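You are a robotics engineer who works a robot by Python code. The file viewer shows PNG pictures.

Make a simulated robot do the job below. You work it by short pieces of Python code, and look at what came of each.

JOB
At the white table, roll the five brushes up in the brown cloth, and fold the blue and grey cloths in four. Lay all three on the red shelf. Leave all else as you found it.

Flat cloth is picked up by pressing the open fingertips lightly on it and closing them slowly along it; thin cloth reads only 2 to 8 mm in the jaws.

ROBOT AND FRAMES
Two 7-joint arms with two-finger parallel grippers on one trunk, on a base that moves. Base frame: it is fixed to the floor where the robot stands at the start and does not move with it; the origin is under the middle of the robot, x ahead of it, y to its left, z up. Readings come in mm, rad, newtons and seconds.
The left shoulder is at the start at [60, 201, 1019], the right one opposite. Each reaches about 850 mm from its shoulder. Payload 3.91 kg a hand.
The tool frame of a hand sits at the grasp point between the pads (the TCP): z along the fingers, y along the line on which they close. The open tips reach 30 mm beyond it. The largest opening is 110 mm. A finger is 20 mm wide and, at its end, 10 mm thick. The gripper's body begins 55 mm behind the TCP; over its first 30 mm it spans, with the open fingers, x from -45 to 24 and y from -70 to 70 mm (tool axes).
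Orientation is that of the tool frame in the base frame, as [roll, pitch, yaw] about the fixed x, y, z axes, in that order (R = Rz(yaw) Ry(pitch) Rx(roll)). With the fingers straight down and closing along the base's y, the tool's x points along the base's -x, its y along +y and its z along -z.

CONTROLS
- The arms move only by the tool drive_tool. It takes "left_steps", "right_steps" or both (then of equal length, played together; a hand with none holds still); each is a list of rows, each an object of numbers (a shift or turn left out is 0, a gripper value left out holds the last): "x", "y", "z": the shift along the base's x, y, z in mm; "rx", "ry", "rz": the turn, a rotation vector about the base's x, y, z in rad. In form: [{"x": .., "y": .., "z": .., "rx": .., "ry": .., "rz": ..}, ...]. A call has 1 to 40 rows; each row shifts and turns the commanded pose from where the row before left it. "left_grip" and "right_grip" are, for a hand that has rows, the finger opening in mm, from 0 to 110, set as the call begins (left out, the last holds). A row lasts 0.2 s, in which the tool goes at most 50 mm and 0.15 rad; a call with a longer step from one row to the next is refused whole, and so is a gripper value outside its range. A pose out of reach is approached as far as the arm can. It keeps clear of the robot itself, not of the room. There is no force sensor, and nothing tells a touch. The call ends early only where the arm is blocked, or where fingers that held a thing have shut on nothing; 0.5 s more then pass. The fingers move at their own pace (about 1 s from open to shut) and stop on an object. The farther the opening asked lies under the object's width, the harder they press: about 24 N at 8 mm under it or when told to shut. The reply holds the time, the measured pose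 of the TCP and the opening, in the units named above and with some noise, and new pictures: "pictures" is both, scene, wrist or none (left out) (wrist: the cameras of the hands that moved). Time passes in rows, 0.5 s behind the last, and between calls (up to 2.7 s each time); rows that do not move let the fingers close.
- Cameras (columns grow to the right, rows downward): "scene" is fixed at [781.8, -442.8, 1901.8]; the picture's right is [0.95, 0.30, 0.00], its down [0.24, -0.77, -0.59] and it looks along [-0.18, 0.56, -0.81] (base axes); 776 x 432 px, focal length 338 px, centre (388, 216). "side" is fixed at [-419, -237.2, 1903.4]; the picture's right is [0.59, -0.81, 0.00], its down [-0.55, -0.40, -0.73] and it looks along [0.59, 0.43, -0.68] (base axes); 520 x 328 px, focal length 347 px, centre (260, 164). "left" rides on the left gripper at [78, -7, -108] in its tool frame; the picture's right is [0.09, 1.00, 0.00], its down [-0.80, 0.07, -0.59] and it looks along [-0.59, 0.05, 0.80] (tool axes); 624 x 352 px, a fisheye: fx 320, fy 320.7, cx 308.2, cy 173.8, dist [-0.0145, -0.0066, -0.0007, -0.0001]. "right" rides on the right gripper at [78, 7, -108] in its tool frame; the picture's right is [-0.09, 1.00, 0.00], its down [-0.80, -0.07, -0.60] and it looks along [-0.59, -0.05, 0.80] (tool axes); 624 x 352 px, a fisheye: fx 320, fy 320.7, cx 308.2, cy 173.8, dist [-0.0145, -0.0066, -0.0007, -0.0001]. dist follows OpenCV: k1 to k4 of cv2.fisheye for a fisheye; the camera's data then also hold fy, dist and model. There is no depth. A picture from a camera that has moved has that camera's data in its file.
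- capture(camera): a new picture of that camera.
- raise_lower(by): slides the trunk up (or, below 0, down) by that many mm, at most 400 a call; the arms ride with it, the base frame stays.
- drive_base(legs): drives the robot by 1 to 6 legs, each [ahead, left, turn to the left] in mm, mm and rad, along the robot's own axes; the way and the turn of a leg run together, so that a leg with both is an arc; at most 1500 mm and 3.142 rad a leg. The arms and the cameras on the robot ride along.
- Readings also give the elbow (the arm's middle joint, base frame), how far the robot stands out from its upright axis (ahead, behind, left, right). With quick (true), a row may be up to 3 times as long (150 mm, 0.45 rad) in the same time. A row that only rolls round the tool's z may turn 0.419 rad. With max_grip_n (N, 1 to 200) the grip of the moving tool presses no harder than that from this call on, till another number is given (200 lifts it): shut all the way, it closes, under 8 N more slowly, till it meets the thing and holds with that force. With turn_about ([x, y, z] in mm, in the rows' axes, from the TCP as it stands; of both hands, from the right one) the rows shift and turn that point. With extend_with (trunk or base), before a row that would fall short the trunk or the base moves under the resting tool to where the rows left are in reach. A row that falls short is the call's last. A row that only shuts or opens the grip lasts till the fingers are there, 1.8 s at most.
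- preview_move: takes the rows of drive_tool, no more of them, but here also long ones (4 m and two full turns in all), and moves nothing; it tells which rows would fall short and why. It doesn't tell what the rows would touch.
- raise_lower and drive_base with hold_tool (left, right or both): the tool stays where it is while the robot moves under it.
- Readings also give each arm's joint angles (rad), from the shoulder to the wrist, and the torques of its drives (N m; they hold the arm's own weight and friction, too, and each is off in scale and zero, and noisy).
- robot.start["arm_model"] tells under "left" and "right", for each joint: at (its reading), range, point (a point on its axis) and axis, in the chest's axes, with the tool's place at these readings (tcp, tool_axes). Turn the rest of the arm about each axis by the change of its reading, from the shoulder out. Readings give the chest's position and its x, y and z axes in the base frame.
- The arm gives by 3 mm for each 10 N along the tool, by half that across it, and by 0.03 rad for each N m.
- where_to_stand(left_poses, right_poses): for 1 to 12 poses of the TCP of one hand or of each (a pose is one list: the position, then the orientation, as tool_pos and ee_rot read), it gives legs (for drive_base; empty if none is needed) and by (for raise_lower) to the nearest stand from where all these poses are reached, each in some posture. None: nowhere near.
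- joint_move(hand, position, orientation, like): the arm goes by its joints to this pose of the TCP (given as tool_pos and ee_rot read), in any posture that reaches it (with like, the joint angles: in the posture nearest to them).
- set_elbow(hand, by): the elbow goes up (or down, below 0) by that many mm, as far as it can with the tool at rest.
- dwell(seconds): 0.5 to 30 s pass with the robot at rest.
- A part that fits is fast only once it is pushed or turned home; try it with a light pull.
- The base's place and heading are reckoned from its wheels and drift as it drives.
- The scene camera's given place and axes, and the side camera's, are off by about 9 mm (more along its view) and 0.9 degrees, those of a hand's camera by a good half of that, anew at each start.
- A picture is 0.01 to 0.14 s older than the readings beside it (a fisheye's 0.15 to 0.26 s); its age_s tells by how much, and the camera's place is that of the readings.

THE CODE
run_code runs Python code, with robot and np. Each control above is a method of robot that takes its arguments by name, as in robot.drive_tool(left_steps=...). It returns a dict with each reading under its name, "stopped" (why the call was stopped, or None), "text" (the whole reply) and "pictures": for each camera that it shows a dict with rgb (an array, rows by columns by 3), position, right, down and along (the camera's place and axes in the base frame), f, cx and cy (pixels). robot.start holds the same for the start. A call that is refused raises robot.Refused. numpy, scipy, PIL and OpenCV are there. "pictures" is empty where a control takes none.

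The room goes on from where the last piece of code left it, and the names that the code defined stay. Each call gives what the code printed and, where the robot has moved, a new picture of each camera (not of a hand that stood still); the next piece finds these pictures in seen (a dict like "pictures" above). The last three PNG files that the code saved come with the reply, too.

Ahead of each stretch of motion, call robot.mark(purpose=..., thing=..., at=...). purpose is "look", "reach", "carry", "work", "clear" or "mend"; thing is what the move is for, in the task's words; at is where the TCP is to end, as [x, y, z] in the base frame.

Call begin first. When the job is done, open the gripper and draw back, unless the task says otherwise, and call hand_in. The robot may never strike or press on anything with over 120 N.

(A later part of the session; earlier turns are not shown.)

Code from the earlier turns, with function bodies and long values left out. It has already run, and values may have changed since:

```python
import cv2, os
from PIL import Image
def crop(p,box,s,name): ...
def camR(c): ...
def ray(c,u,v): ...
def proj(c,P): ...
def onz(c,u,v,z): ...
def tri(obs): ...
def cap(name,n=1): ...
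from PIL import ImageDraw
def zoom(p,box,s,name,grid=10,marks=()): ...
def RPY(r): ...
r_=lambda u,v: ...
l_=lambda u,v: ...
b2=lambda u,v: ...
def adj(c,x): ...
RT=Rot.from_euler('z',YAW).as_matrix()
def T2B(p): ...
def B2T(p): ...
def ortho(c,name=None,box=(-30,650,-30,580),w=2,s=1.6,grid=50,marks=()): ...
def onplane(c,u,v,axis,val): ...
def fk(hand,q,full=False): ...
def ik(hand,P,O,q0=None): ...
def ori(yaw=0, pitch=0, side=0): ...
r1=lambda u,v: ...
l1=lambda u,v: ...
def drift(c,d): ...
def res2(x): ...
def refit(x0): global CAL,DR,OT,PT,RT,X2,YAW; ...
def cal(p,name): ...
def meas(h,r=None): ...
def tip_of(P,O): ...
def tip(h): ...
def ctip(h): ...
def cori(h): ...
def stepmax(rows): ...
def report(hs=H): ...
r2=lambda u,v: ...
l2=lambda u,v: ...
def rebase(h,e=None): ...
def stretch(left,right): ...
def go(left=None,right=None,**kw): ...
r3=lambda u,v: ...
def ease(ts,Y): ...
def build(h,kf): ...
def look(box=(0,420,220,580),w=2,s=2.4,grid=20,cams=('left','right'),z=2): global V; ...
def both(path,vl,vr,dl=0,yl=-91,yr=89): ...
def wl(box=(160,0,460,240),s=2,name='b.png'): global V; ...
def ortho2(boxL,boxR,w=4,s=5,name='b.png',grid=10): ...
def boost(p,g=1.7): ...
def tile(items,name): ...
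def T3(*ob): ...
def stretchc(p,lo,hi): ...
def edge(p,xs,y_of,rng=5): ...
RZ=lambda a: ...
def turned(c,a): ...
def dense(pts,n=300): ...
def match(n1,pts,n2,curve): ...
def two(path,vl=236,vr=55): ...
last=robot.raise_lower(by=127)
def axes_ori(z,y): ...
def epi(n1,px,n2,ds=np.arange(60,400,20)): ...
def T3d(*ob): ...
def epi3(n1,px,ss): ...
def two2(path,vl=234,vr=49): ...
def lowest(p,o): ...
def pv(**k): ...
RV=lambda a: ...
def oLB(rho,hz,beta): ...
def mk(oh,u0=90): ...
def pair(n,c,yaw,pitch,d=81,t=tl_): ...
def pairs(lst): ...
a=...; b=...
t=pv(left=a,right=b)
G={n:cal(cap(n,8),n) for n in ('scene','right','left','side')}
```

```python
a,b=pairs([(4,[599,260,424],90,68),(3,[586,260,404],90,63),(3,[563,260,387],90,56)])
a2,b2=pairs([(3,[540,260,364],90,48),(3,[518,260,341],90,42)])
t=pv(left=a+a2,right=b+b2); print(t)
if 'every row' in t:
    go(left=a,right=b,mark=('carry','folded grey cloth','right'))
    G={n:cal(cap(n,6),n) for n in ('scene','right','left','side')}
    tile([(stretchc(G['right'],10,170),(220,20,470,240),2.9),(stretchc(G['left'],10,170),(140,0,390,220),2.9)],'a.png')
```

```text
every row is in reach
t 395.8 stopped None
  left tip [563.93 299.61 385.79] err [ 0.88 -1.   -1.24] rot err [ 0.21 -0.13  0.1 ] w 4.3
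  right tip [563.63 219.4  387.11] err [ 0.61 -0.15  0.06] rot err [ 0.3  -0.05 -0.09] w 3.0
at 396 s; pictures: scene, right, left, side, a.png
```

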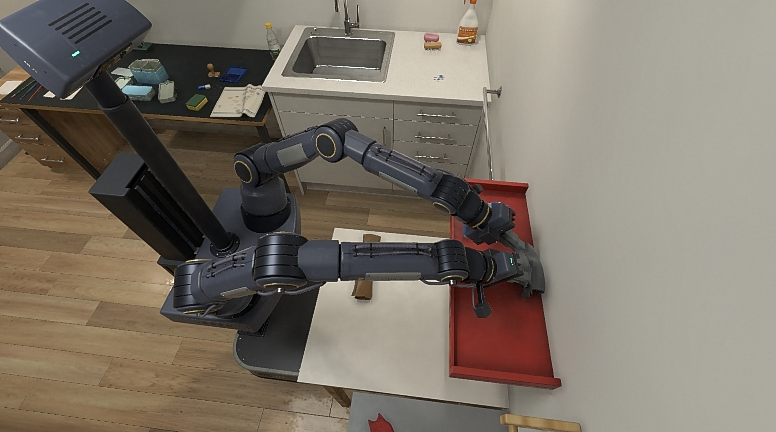

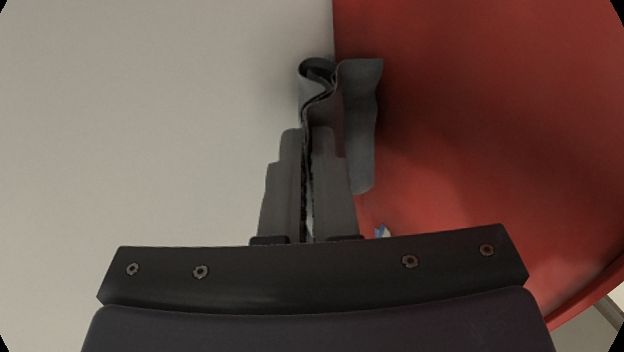

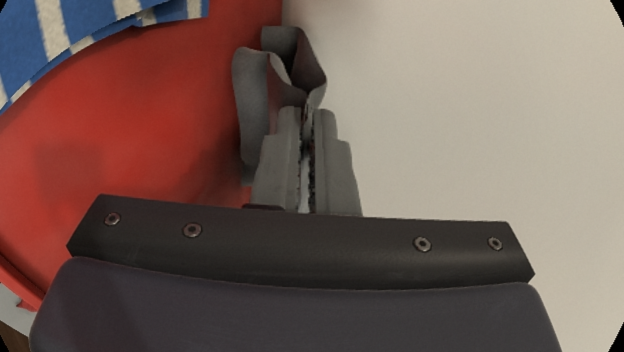

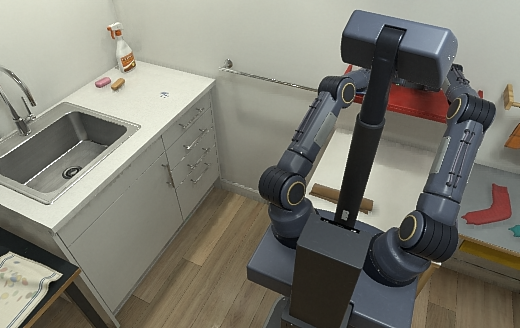

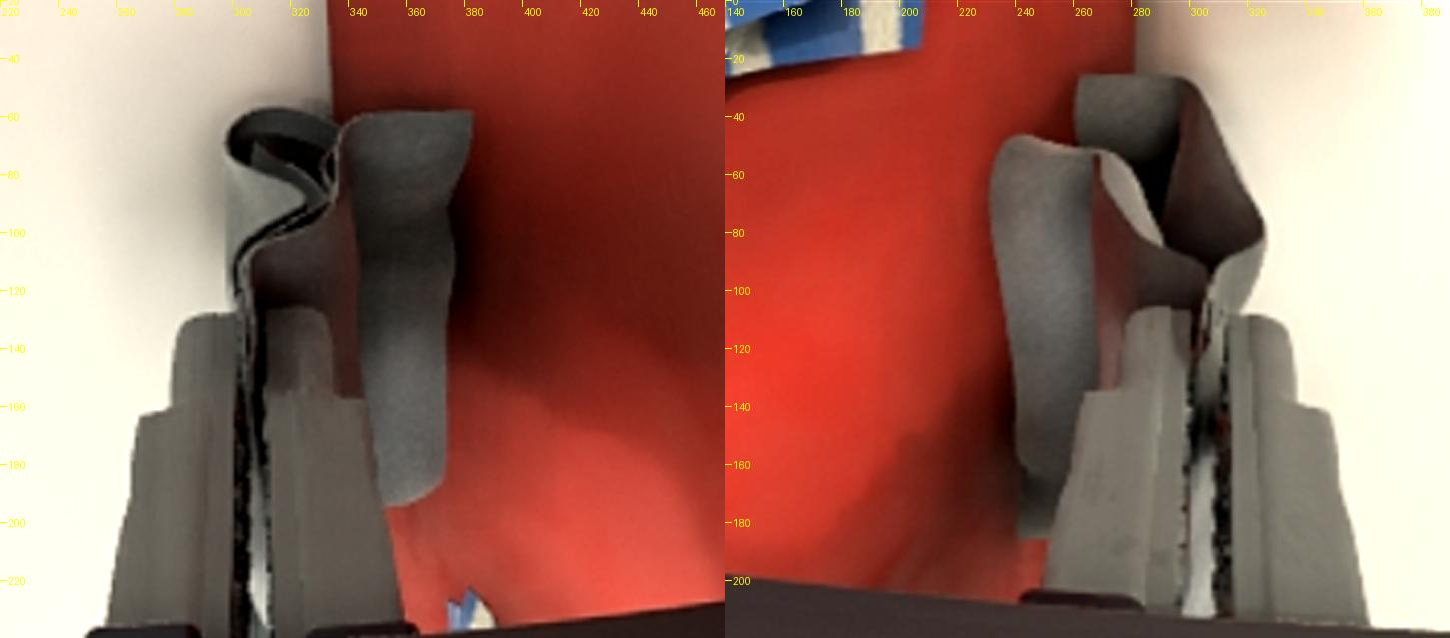

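```python
a,b=pairs([(3,[535,260,376],90,50),(4,[505,260,362],90,44)])
go(left=a,right=b,mark=('carry','folded grey cloth','right'))
G={n:cal(cap(n,6),n) for n in ('scene','right','left','side')}
tile([(stretchc(G['right'],10,170),(220,20,470,240),2.9),(stretchc(G['left'],10,170),(140,0,390,220),2.9)],'a.png')
zoom(G['scene'],(470,225,550,315),9,'b.png',10)
```

```text
t 397.5 stopped None
  left tip [506.   299.41 360.77] err [ 0.96 -1.17 -1.26] rot err [ 0.09 -0.09  0.13] w 4.2
  right tip [505.97 219.48 361.59] err [ 0.94 -0.07 -0.46] rot err [ 0.31 -0.04 -0.17] w 3.0
at 398 s; pictures: scene, right, left, side, a.png, b.png
```

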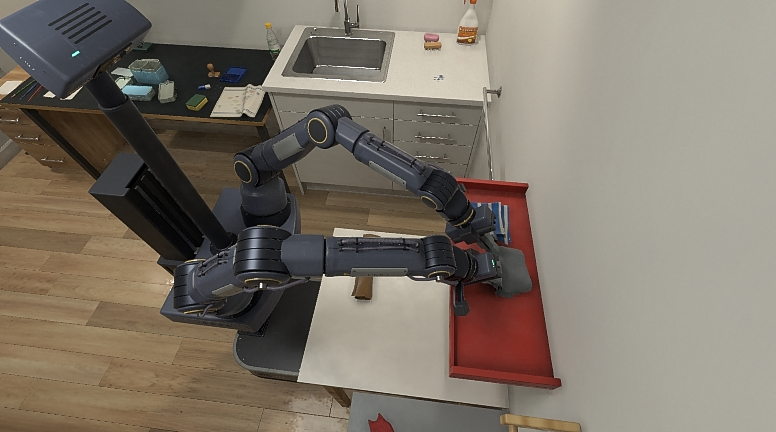

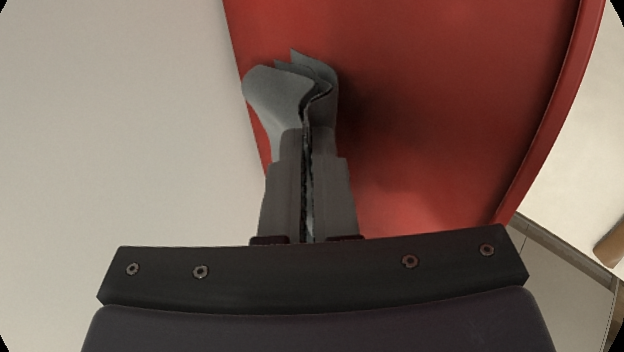

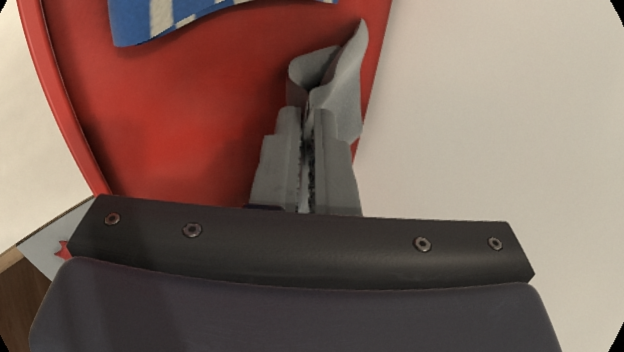

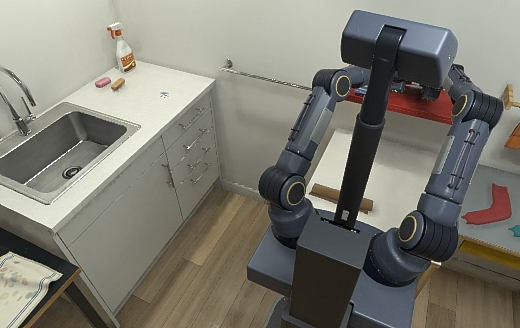

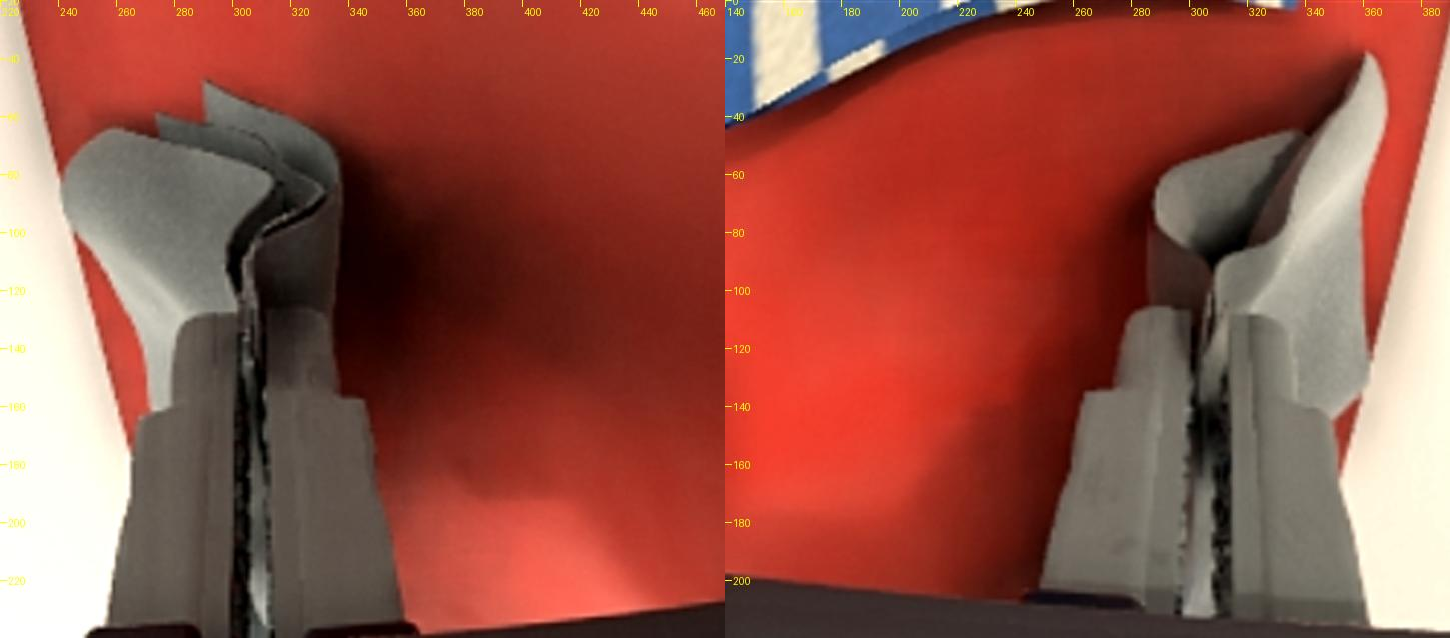

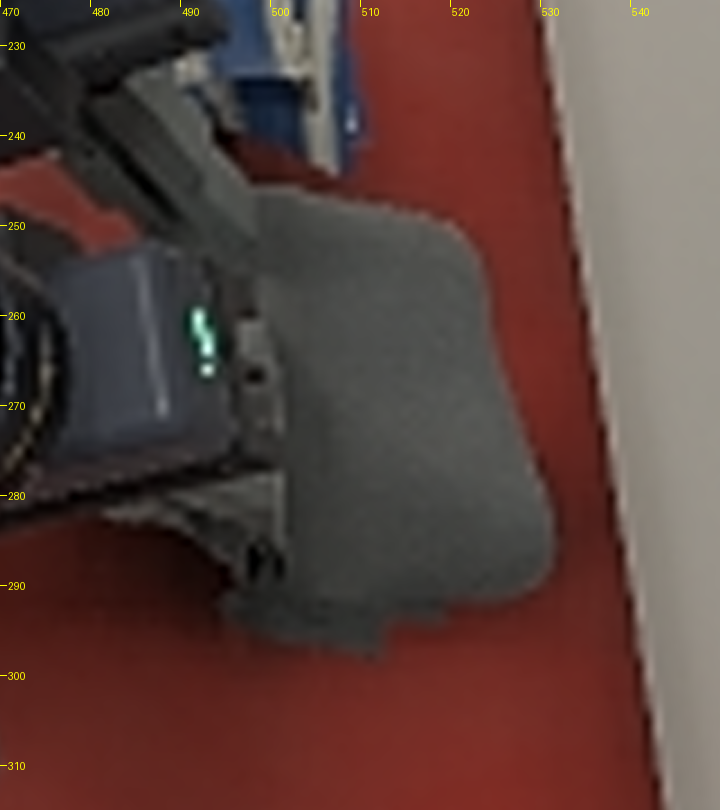

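```python
T3(('right',290,47),('scene',512,298))
T3(('right',274,59),('scene',519,293.5))
T3(('right',243,78),('scene',531,288))
T3(('right',256,65),('scene',526,291))
T3(('right',335,72),('scene',495,292))
T3(('left',361,18),('scene',521,251))
for px in [(290,47),(274,59),(335,72)]: print(px,onplane(G['right'],*px,2,324),onplane(G['right'],*px,1,197))
for px in [(361,18),(340,46),(289,62)]: print(px,onplane(G['left'],*px,2,326),onplane(G['left'],*px,1,320))
# side views of the two ends, on the planes v=198 and v=320
def sideview(c,v,name=None,s=5):
    uu,ww=np.meshgrid(np.arange(470,625,1/s),np.arange(400,305,-1/s))
    P=T2B(np.stack([uu,np.full_like(uu,v),ww],-1)); uv=proj(c,P).astype(np.float32)
    im=Image.fromarray(cv2.remap(stretchc(c,10,170)['rgb'],uv[...,0],uv[...,1],cv2.INTER_CUBIC)); d=ImageDraw.Draw(im,'RGBA')
    for u in range(480,625,20): d.line([((u-470)*s,0),((u-470)*s,im.height)],fill=(0,255,255,70)); d.text(((u-470)*s+2,2),str(u),fill=(255,255,0))
    for w in (322,340,360,380): d.line([(0,(400-w)*s),(im.width,(400-w)*s)],fill=(0,255,255,70)); d.text((2,(400-w)*s),str(w),fill=(255,255,0))
    return im
def both():
    i1=sideview(G['right'],198); i2=sideview(G['left'],321); o=Image.new('RGB',(i1.width*2,i1.height)); o.paste(i1,(0,0)); o.paste(i2,(i1.width,0)); o.save('a.png')
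both()
```

```text
(('right', 290, 47), ('scene', 512, 298)) [551.93 193.4  323.02] [0.6, 0.6]
(('right', 274, 59), ('scene', 519, 293.5)) [570.58 207.42 321.83] [0.7, 0.7]
(('right', 243, 78), ('scene', 531, 288)) [596.81 222.55 332.41] [1.5, 1.5]
(('right', 256, 65), ('scene', 526, 291)) [586.86 214.4  325.71] [0.5, 0.5]
(('right', 335, 72), ('scene', 495, 292)) [511.38 198.43 329.64] [3.6, 3.6]
(('left', 361, 18), ('scene', 521, 251)) [588.64 329.14 322.71] [0.1, 0.1]
(290, 47) [550.79 192.09 324.  ] [558.92 197.   316.78]
(274, 59) [567.8 204.9 324. ] [555.09 197.   334.01]
(335, 72) [516.96 198.79 324.  ] [514.93 197.   326.43]
(361, 18) [584.26 330.94 326.  ] [611.85 320.   305.79]
(340, 46) [567.25 313.83 326.  ] [556.2  320.   335.03]
(289, 62) [525.26 313.92 326.  ] [517.45 320.   334.91]
at 398 s; pictures: a.png
```

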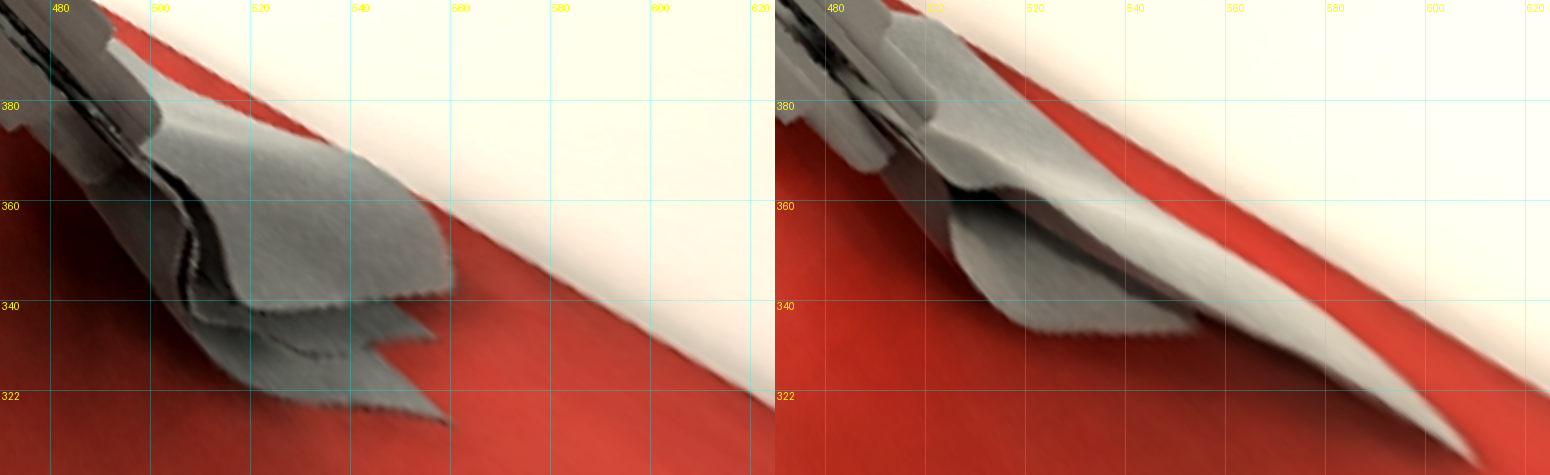

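```python
a,b=pairs([(2,[492,262,350],90,43),(3,[481,263,338],90,42)])
go(left=a,right=b,mark=('carry','folded grey cloth','right'))
G={n:cal(cap(n,6),n) for n in ('scene','right','left','side')}
tile([(stretchc(G['right'],10,170),(170,20,420,240),2.9),(stretchc(G['left'],10,170),(200,0,450,220),2.9)],'a.png')
ims=[ortho(stretchc(G[n],10,190),None,box=(420,630,170,360),w=326,s=2.5,grid=25) for n in ('right','left','scene')]
o=Image.new('RGB',(ims[0].width*3,ims[0].height))
for i,im in enumerate(ims): o.paste(im,(i*im.width,0))
o.save('b.png')
```

```text
t 399.0 stopped None
  left tip [482.34 303.12 336.87] err [ 1.29 -0.43 -1.16] rot err [-0.05 -0.07  0.2 ] w 4.2
  right tip [481.63 222.72 337.54] err [ 0.55  0.1  -0.56] rot err [ 0.3  -0.21  0.03] w 3.0
at 399 s; pictures: scene, right, left, side, a.png, b.png
```

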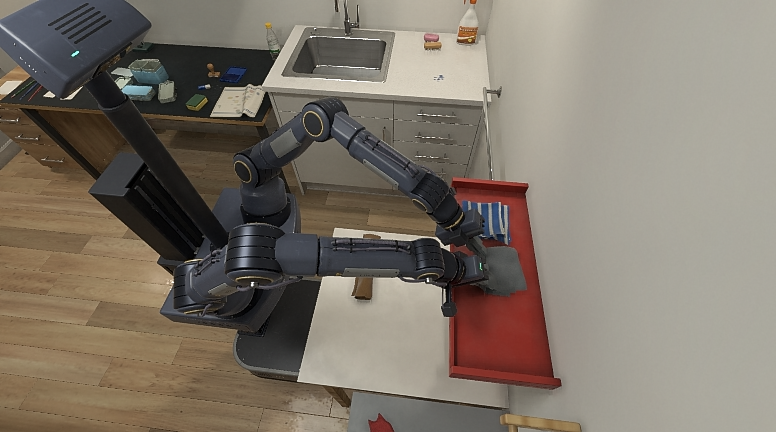

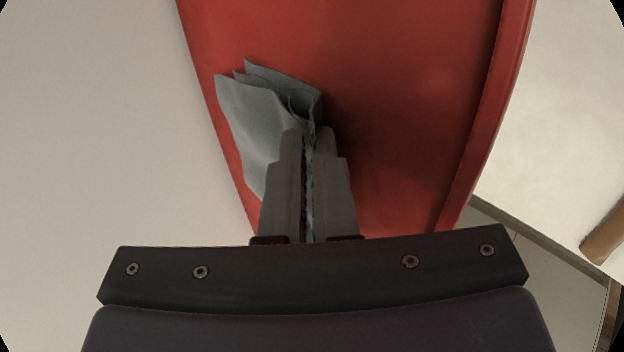

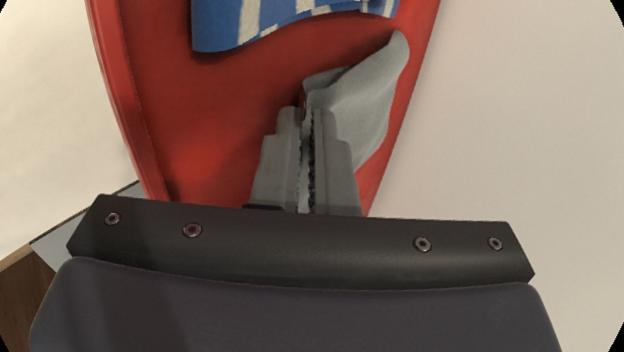

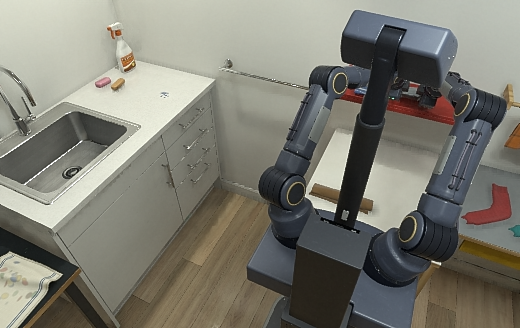

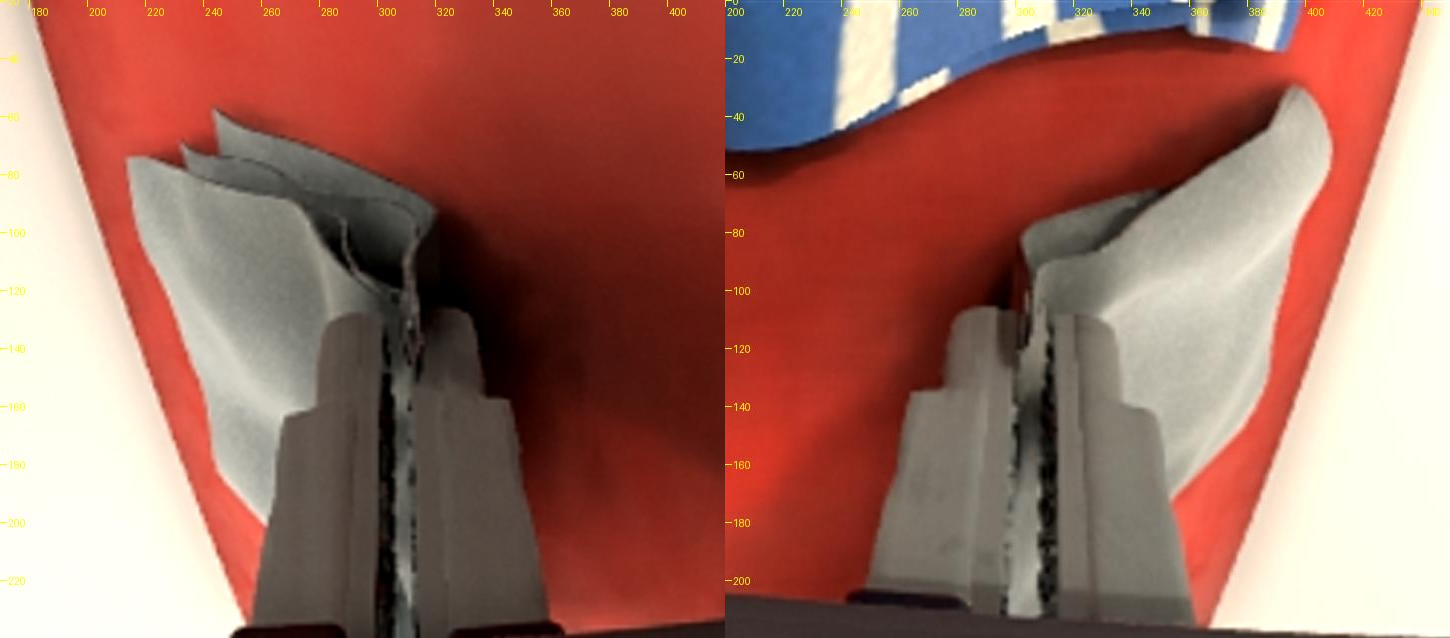

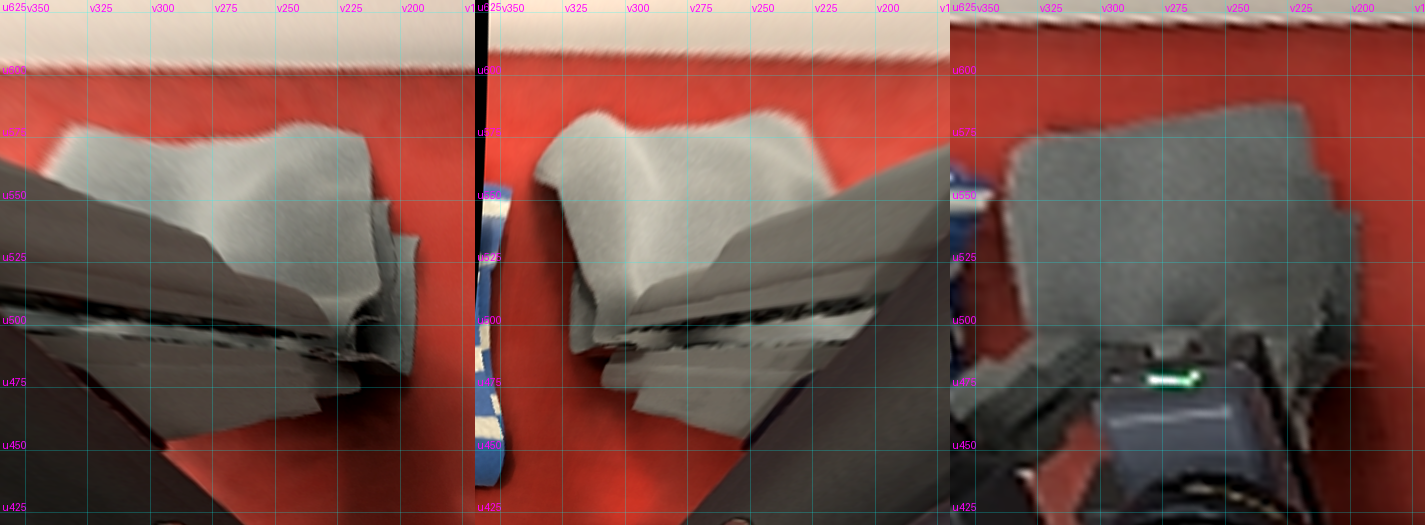

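```python
a,b=pairs([(3,[472,263,337],90,55)])
a2,b2=pairs([(3,[440,263,356],90,52),(3,[425,263,380],90,44)])
t=pv(left=a+a2,right=b+b2); print(t)
if 'every row' in t:
    go(left=a,right=b,mark=('carry','folded grey cloth','right'))
    a,b=pairs([(2,[471,263,340],90,55)])
    go(left=a,right=b,lg=15,rg=15,max_grip_n=200,mark=('clear','folded grey cloth','right'),quiet=True)
    go(left=a2,right=b2,mark=('clear','folded grey cloth','right'))
    G={n:cal(cap(n,6),n) for n in ('scene','right','left','side')}
    tile([(stretchc(G['right'],10,170),(170,0,420,220),2.9),(stretchc(G['left'],10,170),(200,0,450,220),2.9)],'a.png')
    ims=[ortho(stretchc(G[n],10,190),None,box=(400,630,170,360),w=326,s=2.5,grid=25) for n in ('right','left','scene')]
    o=Image.new('RGB',(ims[0].width*3,ims[0].height))
    for i,im in enumerate(ims): o.paste(im,(i*im.width,0))
    o.save('b.png')
```

```text
every row is in reach
t 400.1 stopped None
  left tip [473.07 302.47 336.28] err [ 1.02 -1.07 -0.76] rot err [-0.04 -0.11  0.11] w 4.2
  right tip [472.5  221.96 336.48] err [ 0.48 -0.58 -0.56] rot err [ 0.04 -0.11  0.08] w 3.0
t 403.3 stopped None
  left tip [425.16 301.81 379.12] err [ 0.19 -1.67 -0.86] rot err [ 0.21  0.01 -0.29] w 15.3
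  right tip [425.54 222.06 379.92] err [ 0.49 -0.53 -0.16] rot err [ 0.21 -0.16  0.04] w 15.0
at 403 s; pictures: scene, right, left, side, a.png, b.png
```

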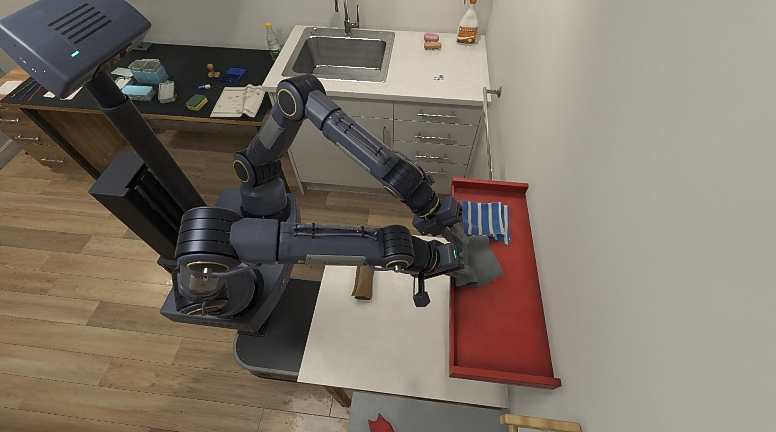

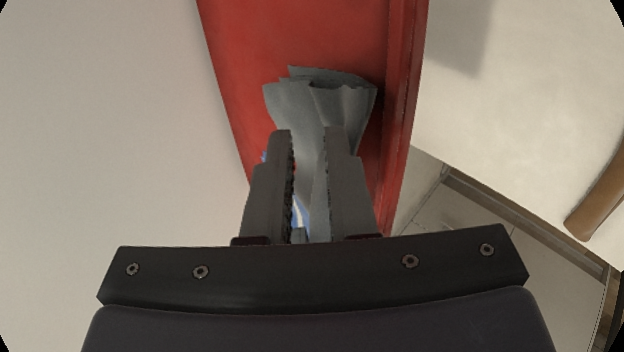

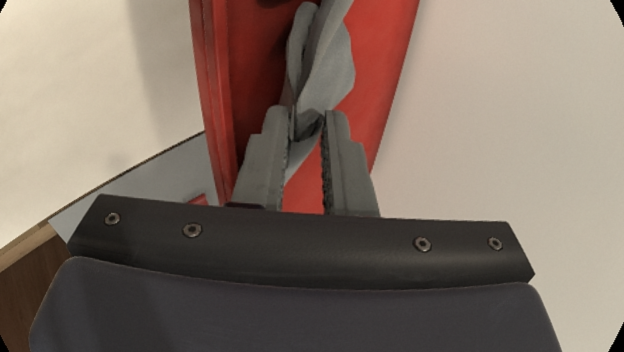

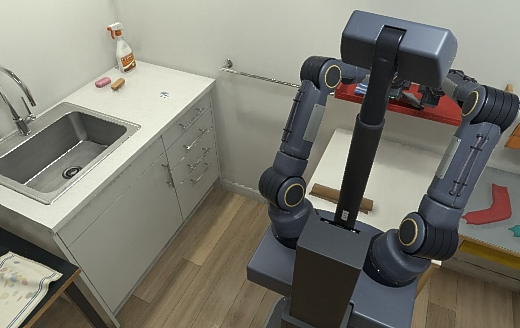

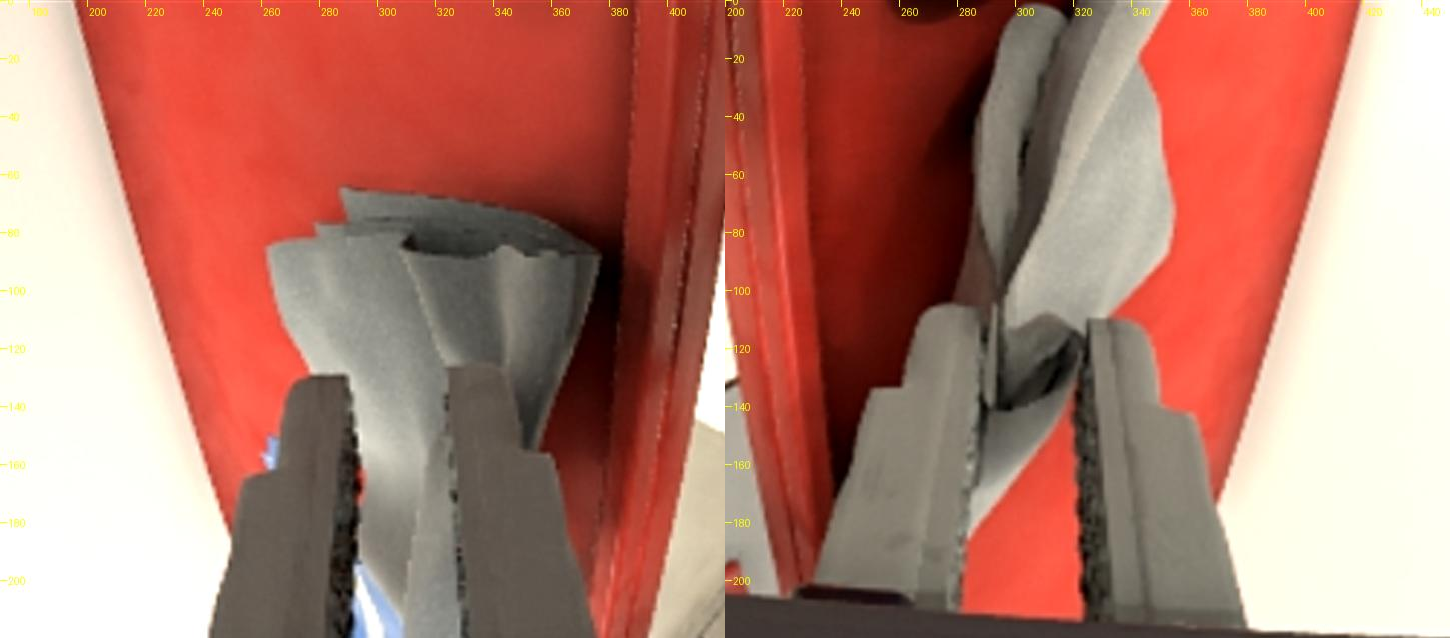

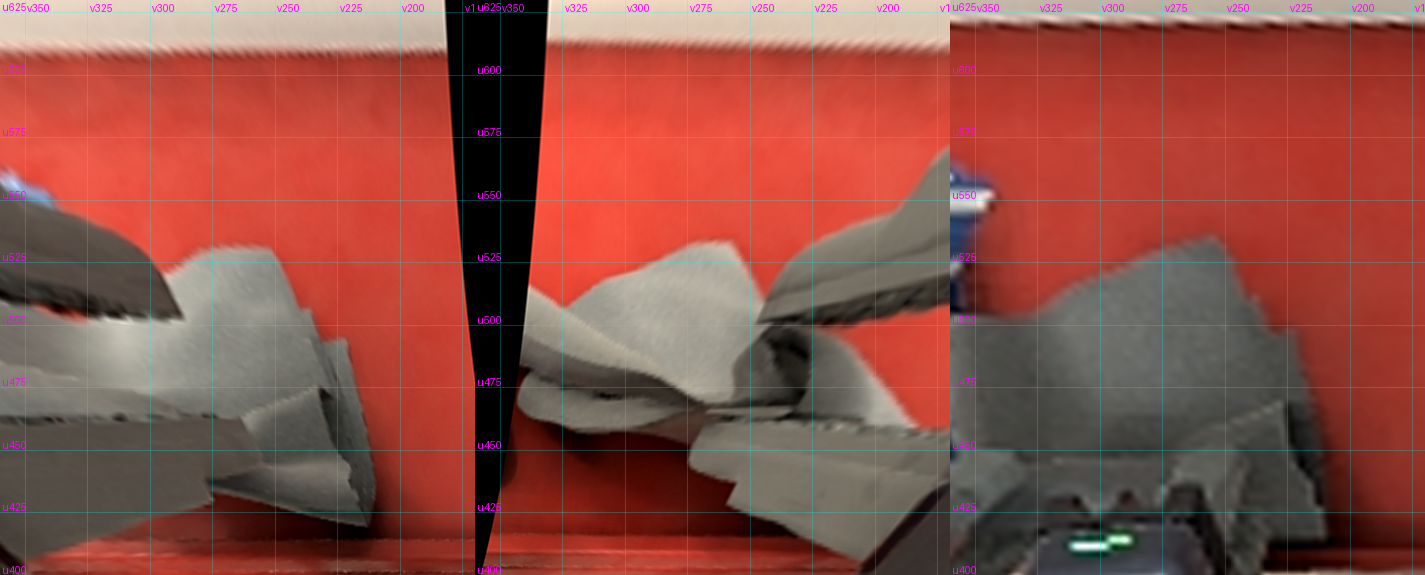

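```python
G={n:cal(cap(n,12),n) for n in ('scene','right','left','side')}
zoom(stretchc(G['right'],25,150),(250,55,395,240),5.5,'a.png',10)
zoom(stretchc(G['left'],15,170),(250,0,375,200),5,'b.png',10)
tile([(stretchc(G['scene'],20,140),(435,215,515,298),10),(stretchc(G['side'],20,160),(380,75,440,125),10)],'c.png')
```

```text
at 403 s; pictures: a.png, b.png, c.png
```

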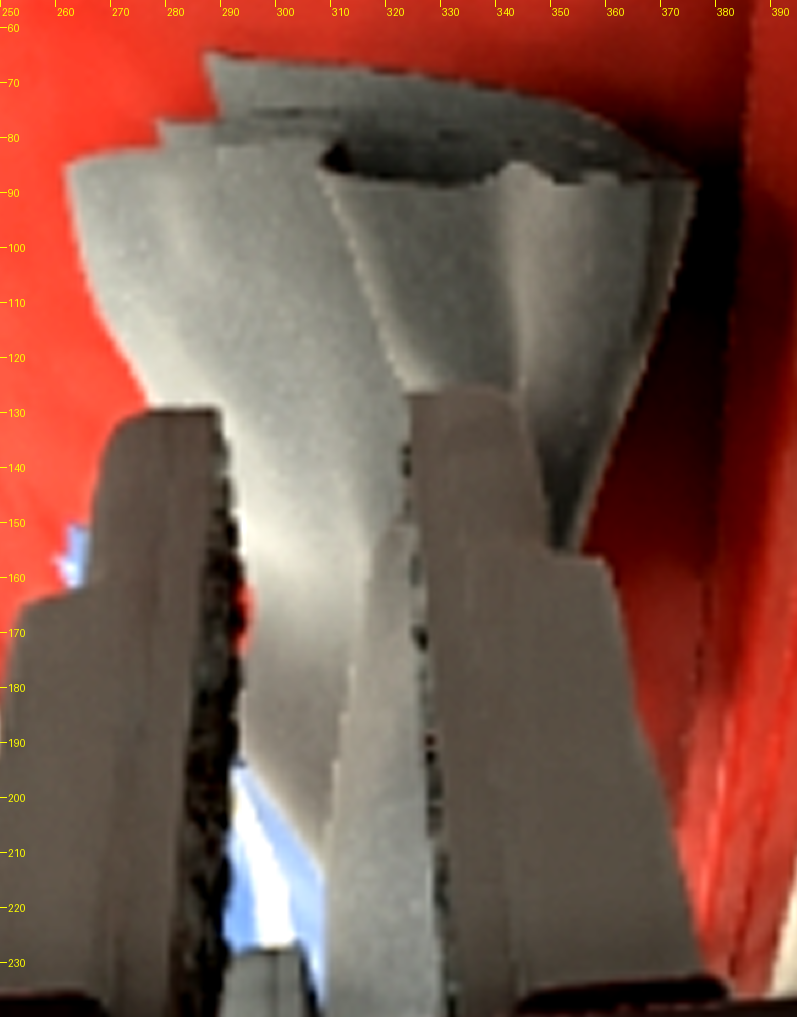

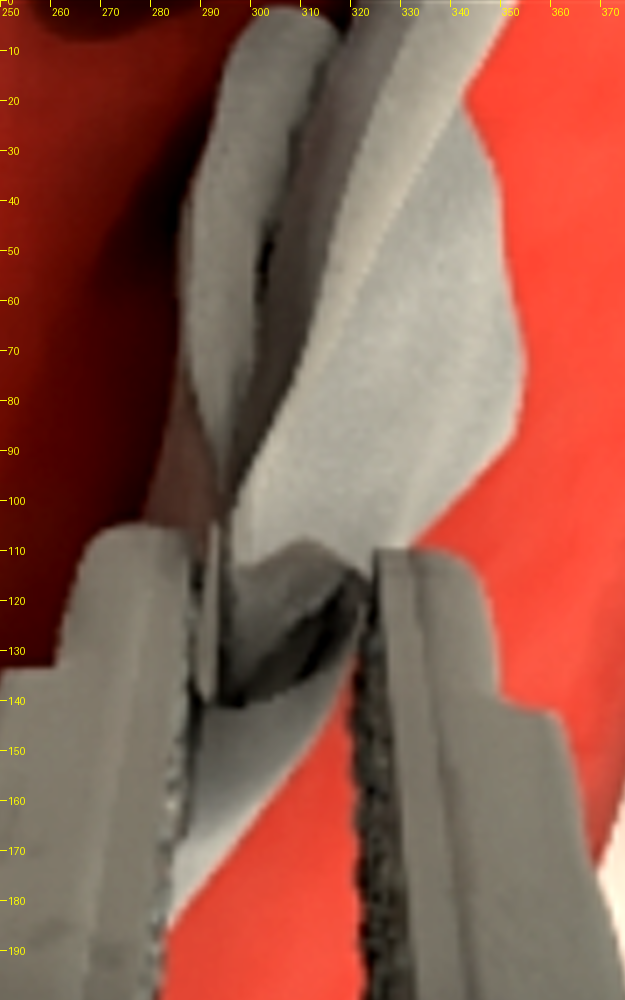

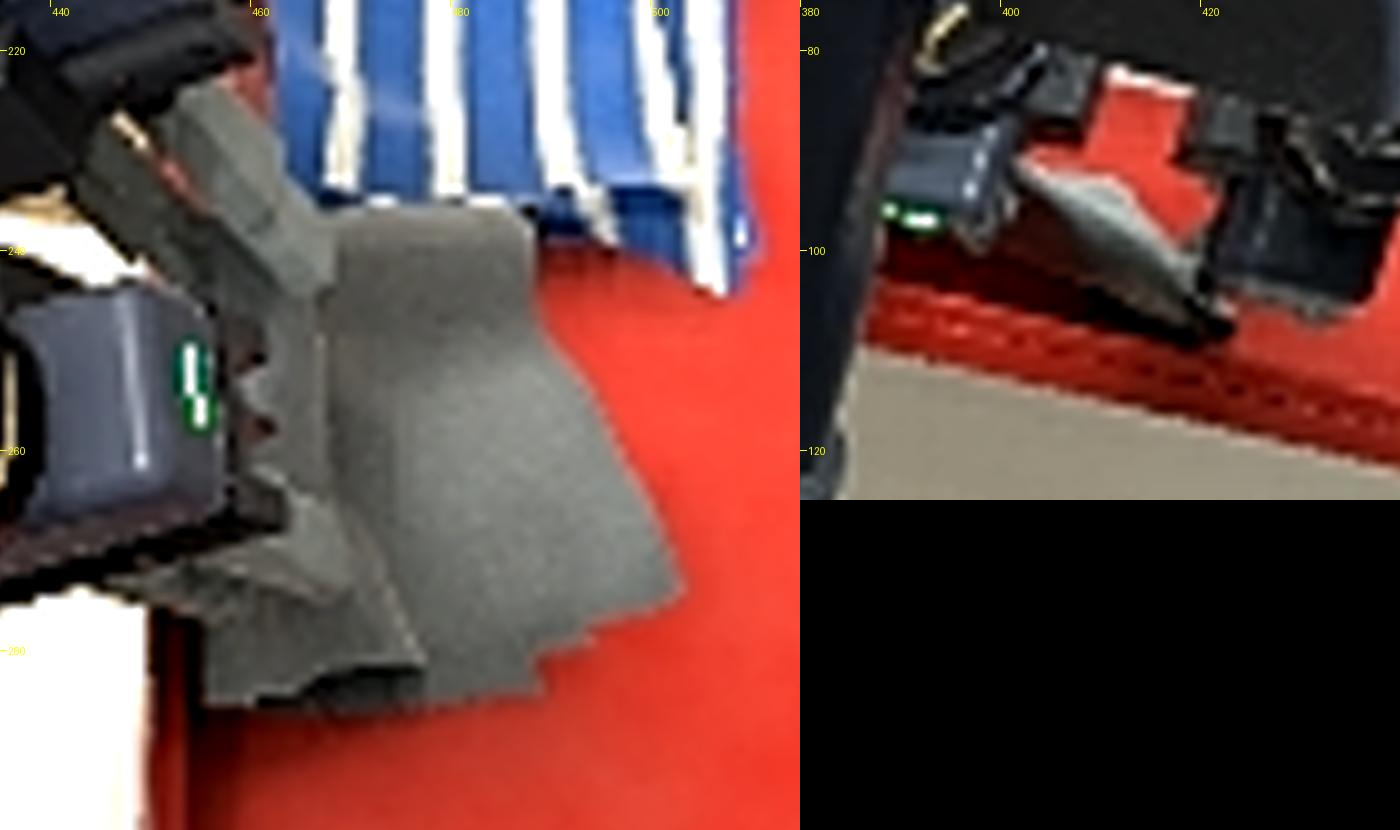

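```python
A=T3(('right',308,85),('scene',477.5,281.5))
B=T3(('right',376,88),('scene',455.5,285.5))
C_=T3(('right',287,64),('scene',489,284))
D=T3(('right',262,85),('scene',503,274))
T3(('right',278,77),('scene',494,278.5))
T3(('right',344,85),('scene',466,282))
T3(('right',262,85),('left',353,87))
T3(('right',376,88),('side',423,108))
T3(('left',320,116),('scene',468,244))
print(np.linalg.norm(A-B),np.linalg.norm(C_-B),np.linalg.norm(D-A))
```

```text
(('right', 308, 85), ('scene', 477.5, 281.5)) [467.42 224.09 333.93] [1.2, 1.2]
(('right', 376, 88), ('scene', 455.5, 285.5)) [413.26 204.82 337.52] [0.3, 0.3]
(('right', 287, 64), ('scene', 489, 284)) [498.84 224.52 322.38] [0.3, 0.3]
(('right', 262, 85), ('scene', 503, 274)) [535.97 256.21 321.87] [0.4, 0.4]
(('right', 278, 77), ('scene', 494, 278.5)) [512.53 240.95 321.71] [0.7, 0.7]
(('right', 344, 85), ('scene', 466, 282)) [441.17 219.7  328.75] [1.1, 1.1]
(('right', 262, 85), ('left', 353, 87)) [536.47 255.68 322.7 ] [1.0, 1.0]
(('right', 376, 88), ('side', 423, 108)) [412.62 204.43 340.43] [1.4, 1.4]
(('left', 320, 116), ('scene', 468, 244)) [438.06 301.08 377.51] [0.0, 0.0]
57.598374759562496 89.10799647724494 76.65009356394502
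at 403 s; pictures: none, as the robot has not moved
```

```python
go(left=[(3,None,None)],lg=0,max_grip_n=200,mark=('mend','folded grey cloth','left'))
oLh=RV(30)@RZ(90)@ori(180,-11,0)
oRh=RV(35)@RZ(90)@ori(0,35,0)
KL=[(7,[398,296,425],oLh)]; KR=[(7,[372,185,388],oRh)]
t=pv(left=KL,right=KR); print(t,np.round(oRh,2))
if 'every row' in t and last['left_gripper_width']>2.5:
    go(left=KL,right=KR,rg=45,mark=('mend','folded grey cloth','left'))
    G={n:cal(cap(n,8),n) for n in ('scene','right','left','side')}
    tile([(stretchc(G['right'],10,170),(190,0,440,240),2.9),(stretchc(G['left'],10,170),(180,0,430,220),2.9)],'a.png')
    tile([(stretchc(G['scene'],20,140),(425,205,515,298),9),(stretchc(G['side'],20,160),(380,70,440,125),10)],'c.png')
```

```text
t 404.8 stopped None
  left tip [424.8  301.87 379.36] err [-0.1  -1.61 -0.56] rot err [ 0.24  0.17 -0.31] w 3.3
every row is in reach [[ 0.33 -0.82  0.47]
 [-0.82  0.    0.57]
 [-0.47 -0.57 -0.67]]
t 406.7 stopped None
  left tip [398.76 294.16 424.29] err [ 0.68 -1.76 -0.78] rot err [-0.14 -0.21 -0.09] w 3.1
  right tip [372.52 184.76 387.84] err [ 0.5  -0.39 -0.3 ] rot err [ 0.36 -0.14  0.12] w 45.0
at 407 s; pictures: scene, right, left, side, a.png, c.png
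```

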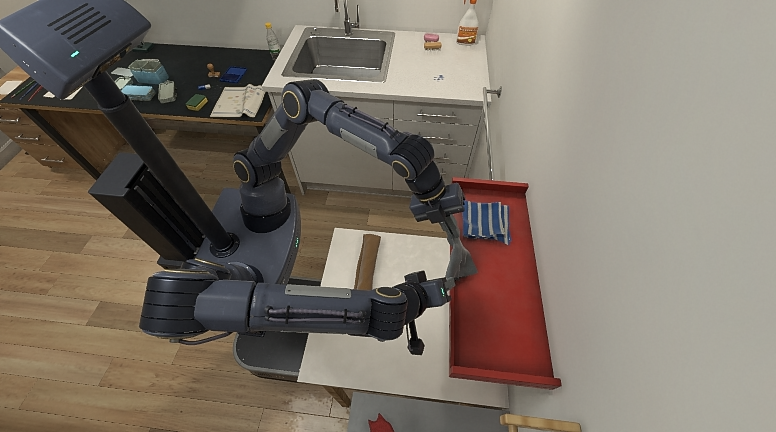

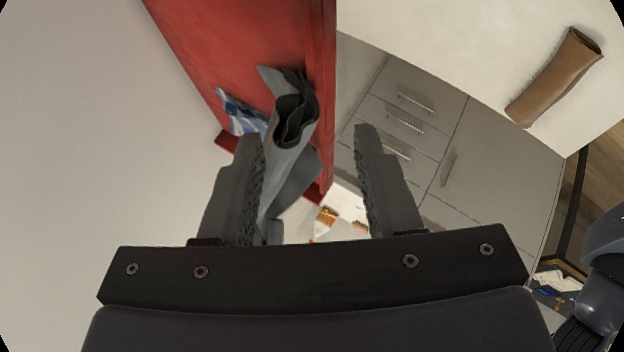

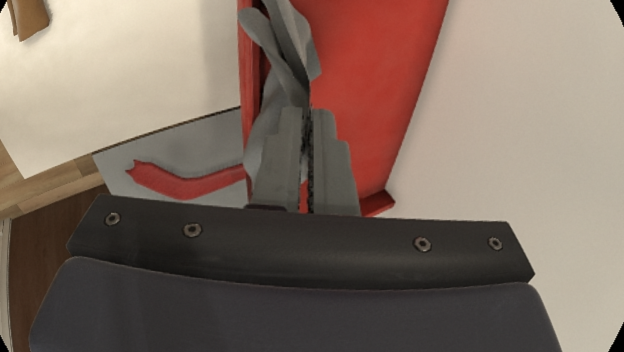

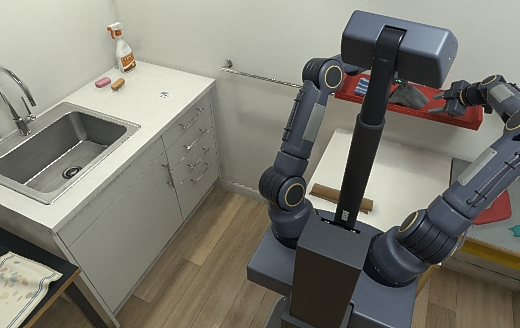

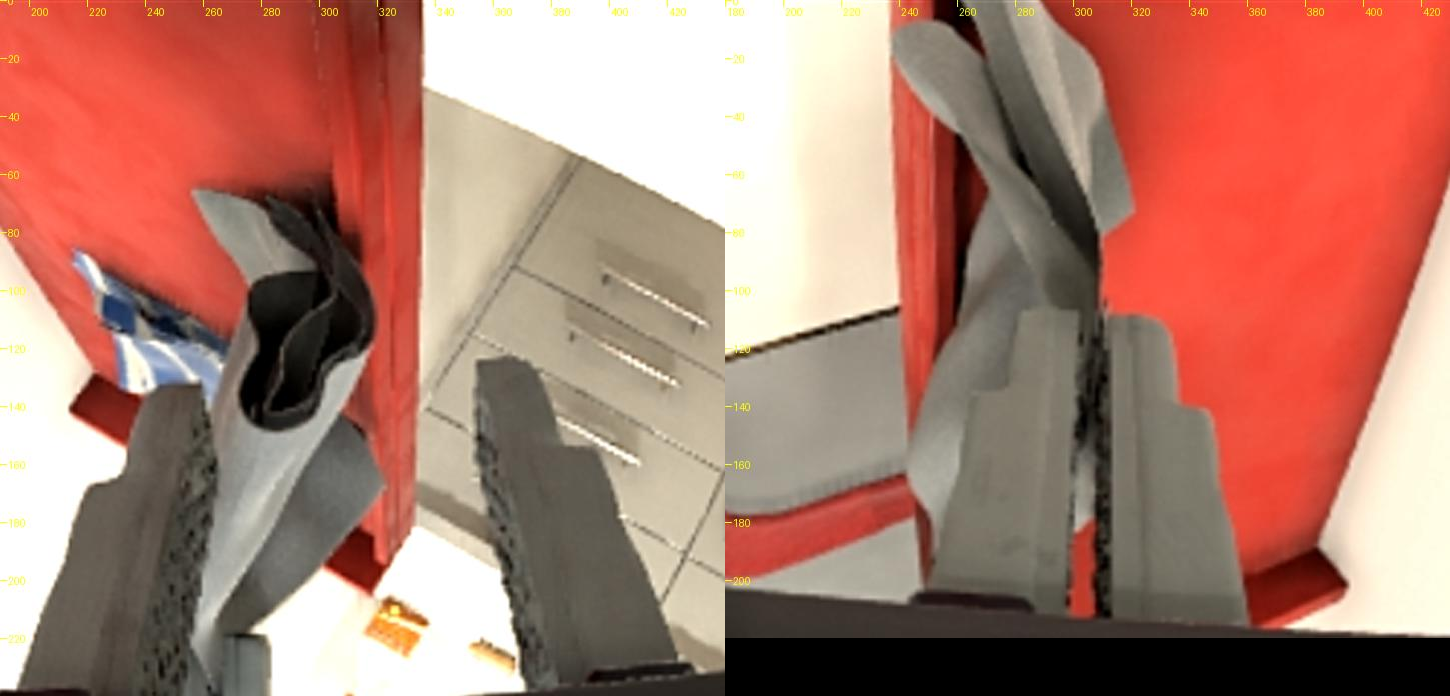

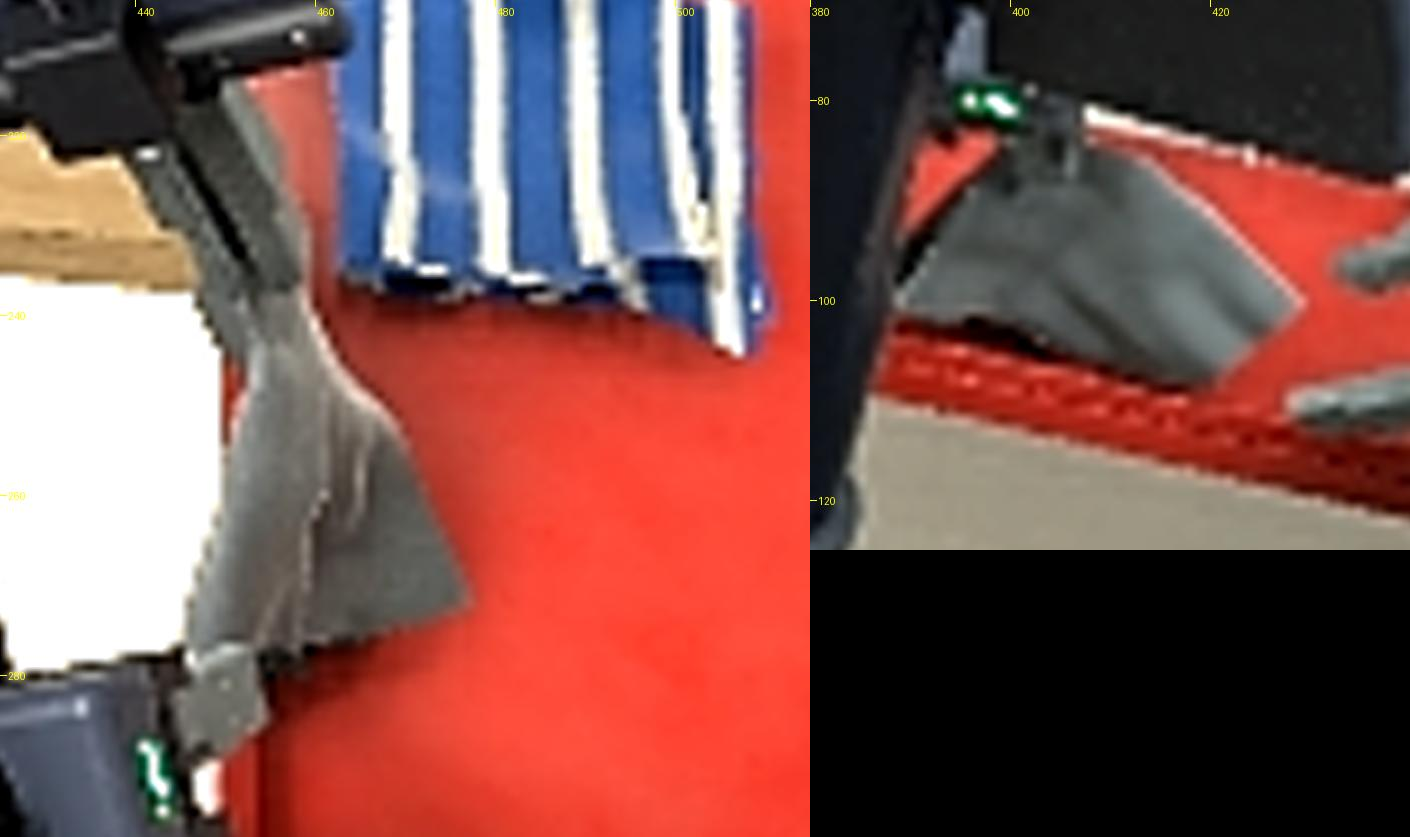

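```python
zoom(stretchc(G['right'],10,130),(245,55,335,165),9,'a.png',10)
AP=T3(('right',284,148),('side',429.5,100))
T3(('right',318,110),('side',420,108.5))
T3(('right',256,65),('scene',477,272))
T3(('right',256,65),('left',320,74))
T3(('right',322,167),('side',388.5,100.5))
T3(('right',322,167),('left',238,15))
epi3('right',(284,148),np.arange(150,200,8))
Ot=RT.T@meas('right')[1]; print((AP-tip('right'))@Ot)
zoom(stretchc(G['left'],10,150),(270,60,345,190),7,'b.png',10)
```

```text
(('right', 284, 148), ('side', 429.5, 100)) [386.08 195.63 393.52] [1.7, 1.7]
(('right', 318, 110), ('side', 420, 108.5)) [388.05 216.3  352.45] [0.7, 0.7]
(('right', 256, 65), ('scene', 477, 272)) [470.52 254.13 322.87] [0.3, 0.3]
(('right', 256, 65), ('left', 320, 74)) [471.64 254.39 322.96] [0.7, 0.7]
(('right', 322, 167), ('side', 388.5, 100.5)) [390.49 332.3  352.58] [1.6, 1.6]
(('right', 322, 167), ('left', 238, 15)) [389.89 328.81 352.42] [0.9, 0.9]
right (284, 148)
    [378. 174. 398.] {'scene': [444, 285], 'side': [436, 102], 'left': [255, 232]} 168
    [380. 182. 396.] {'scene': [445, 283], 'side': [434, 102], 'left': [256, 224]} 165
    [383. 189. 394.] {'scene': [446, 280], 'side': [431, 101], 'left': [257, 216]} 162
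    [385. 196. 392.] {'scene': [447, 278], 'side': [429, 101], 'left': [259, 207]} 160
    [388. 203. 390.] {'scene': [448, 276], 'side': [427, 101], 'left': [261, 198]} 158
    [391. 211. 388.] {'scene': [449, 273], 'side': [425, 100], 'left': [262, 189]} 156
    [393. 218. 386.] {'scene': [450, 271], 'side': [422, 100], 'left': [264, 179]} 155
[ -7.05 -14.34   8.88]
at 407 s; pictures: a.png, b.png
```

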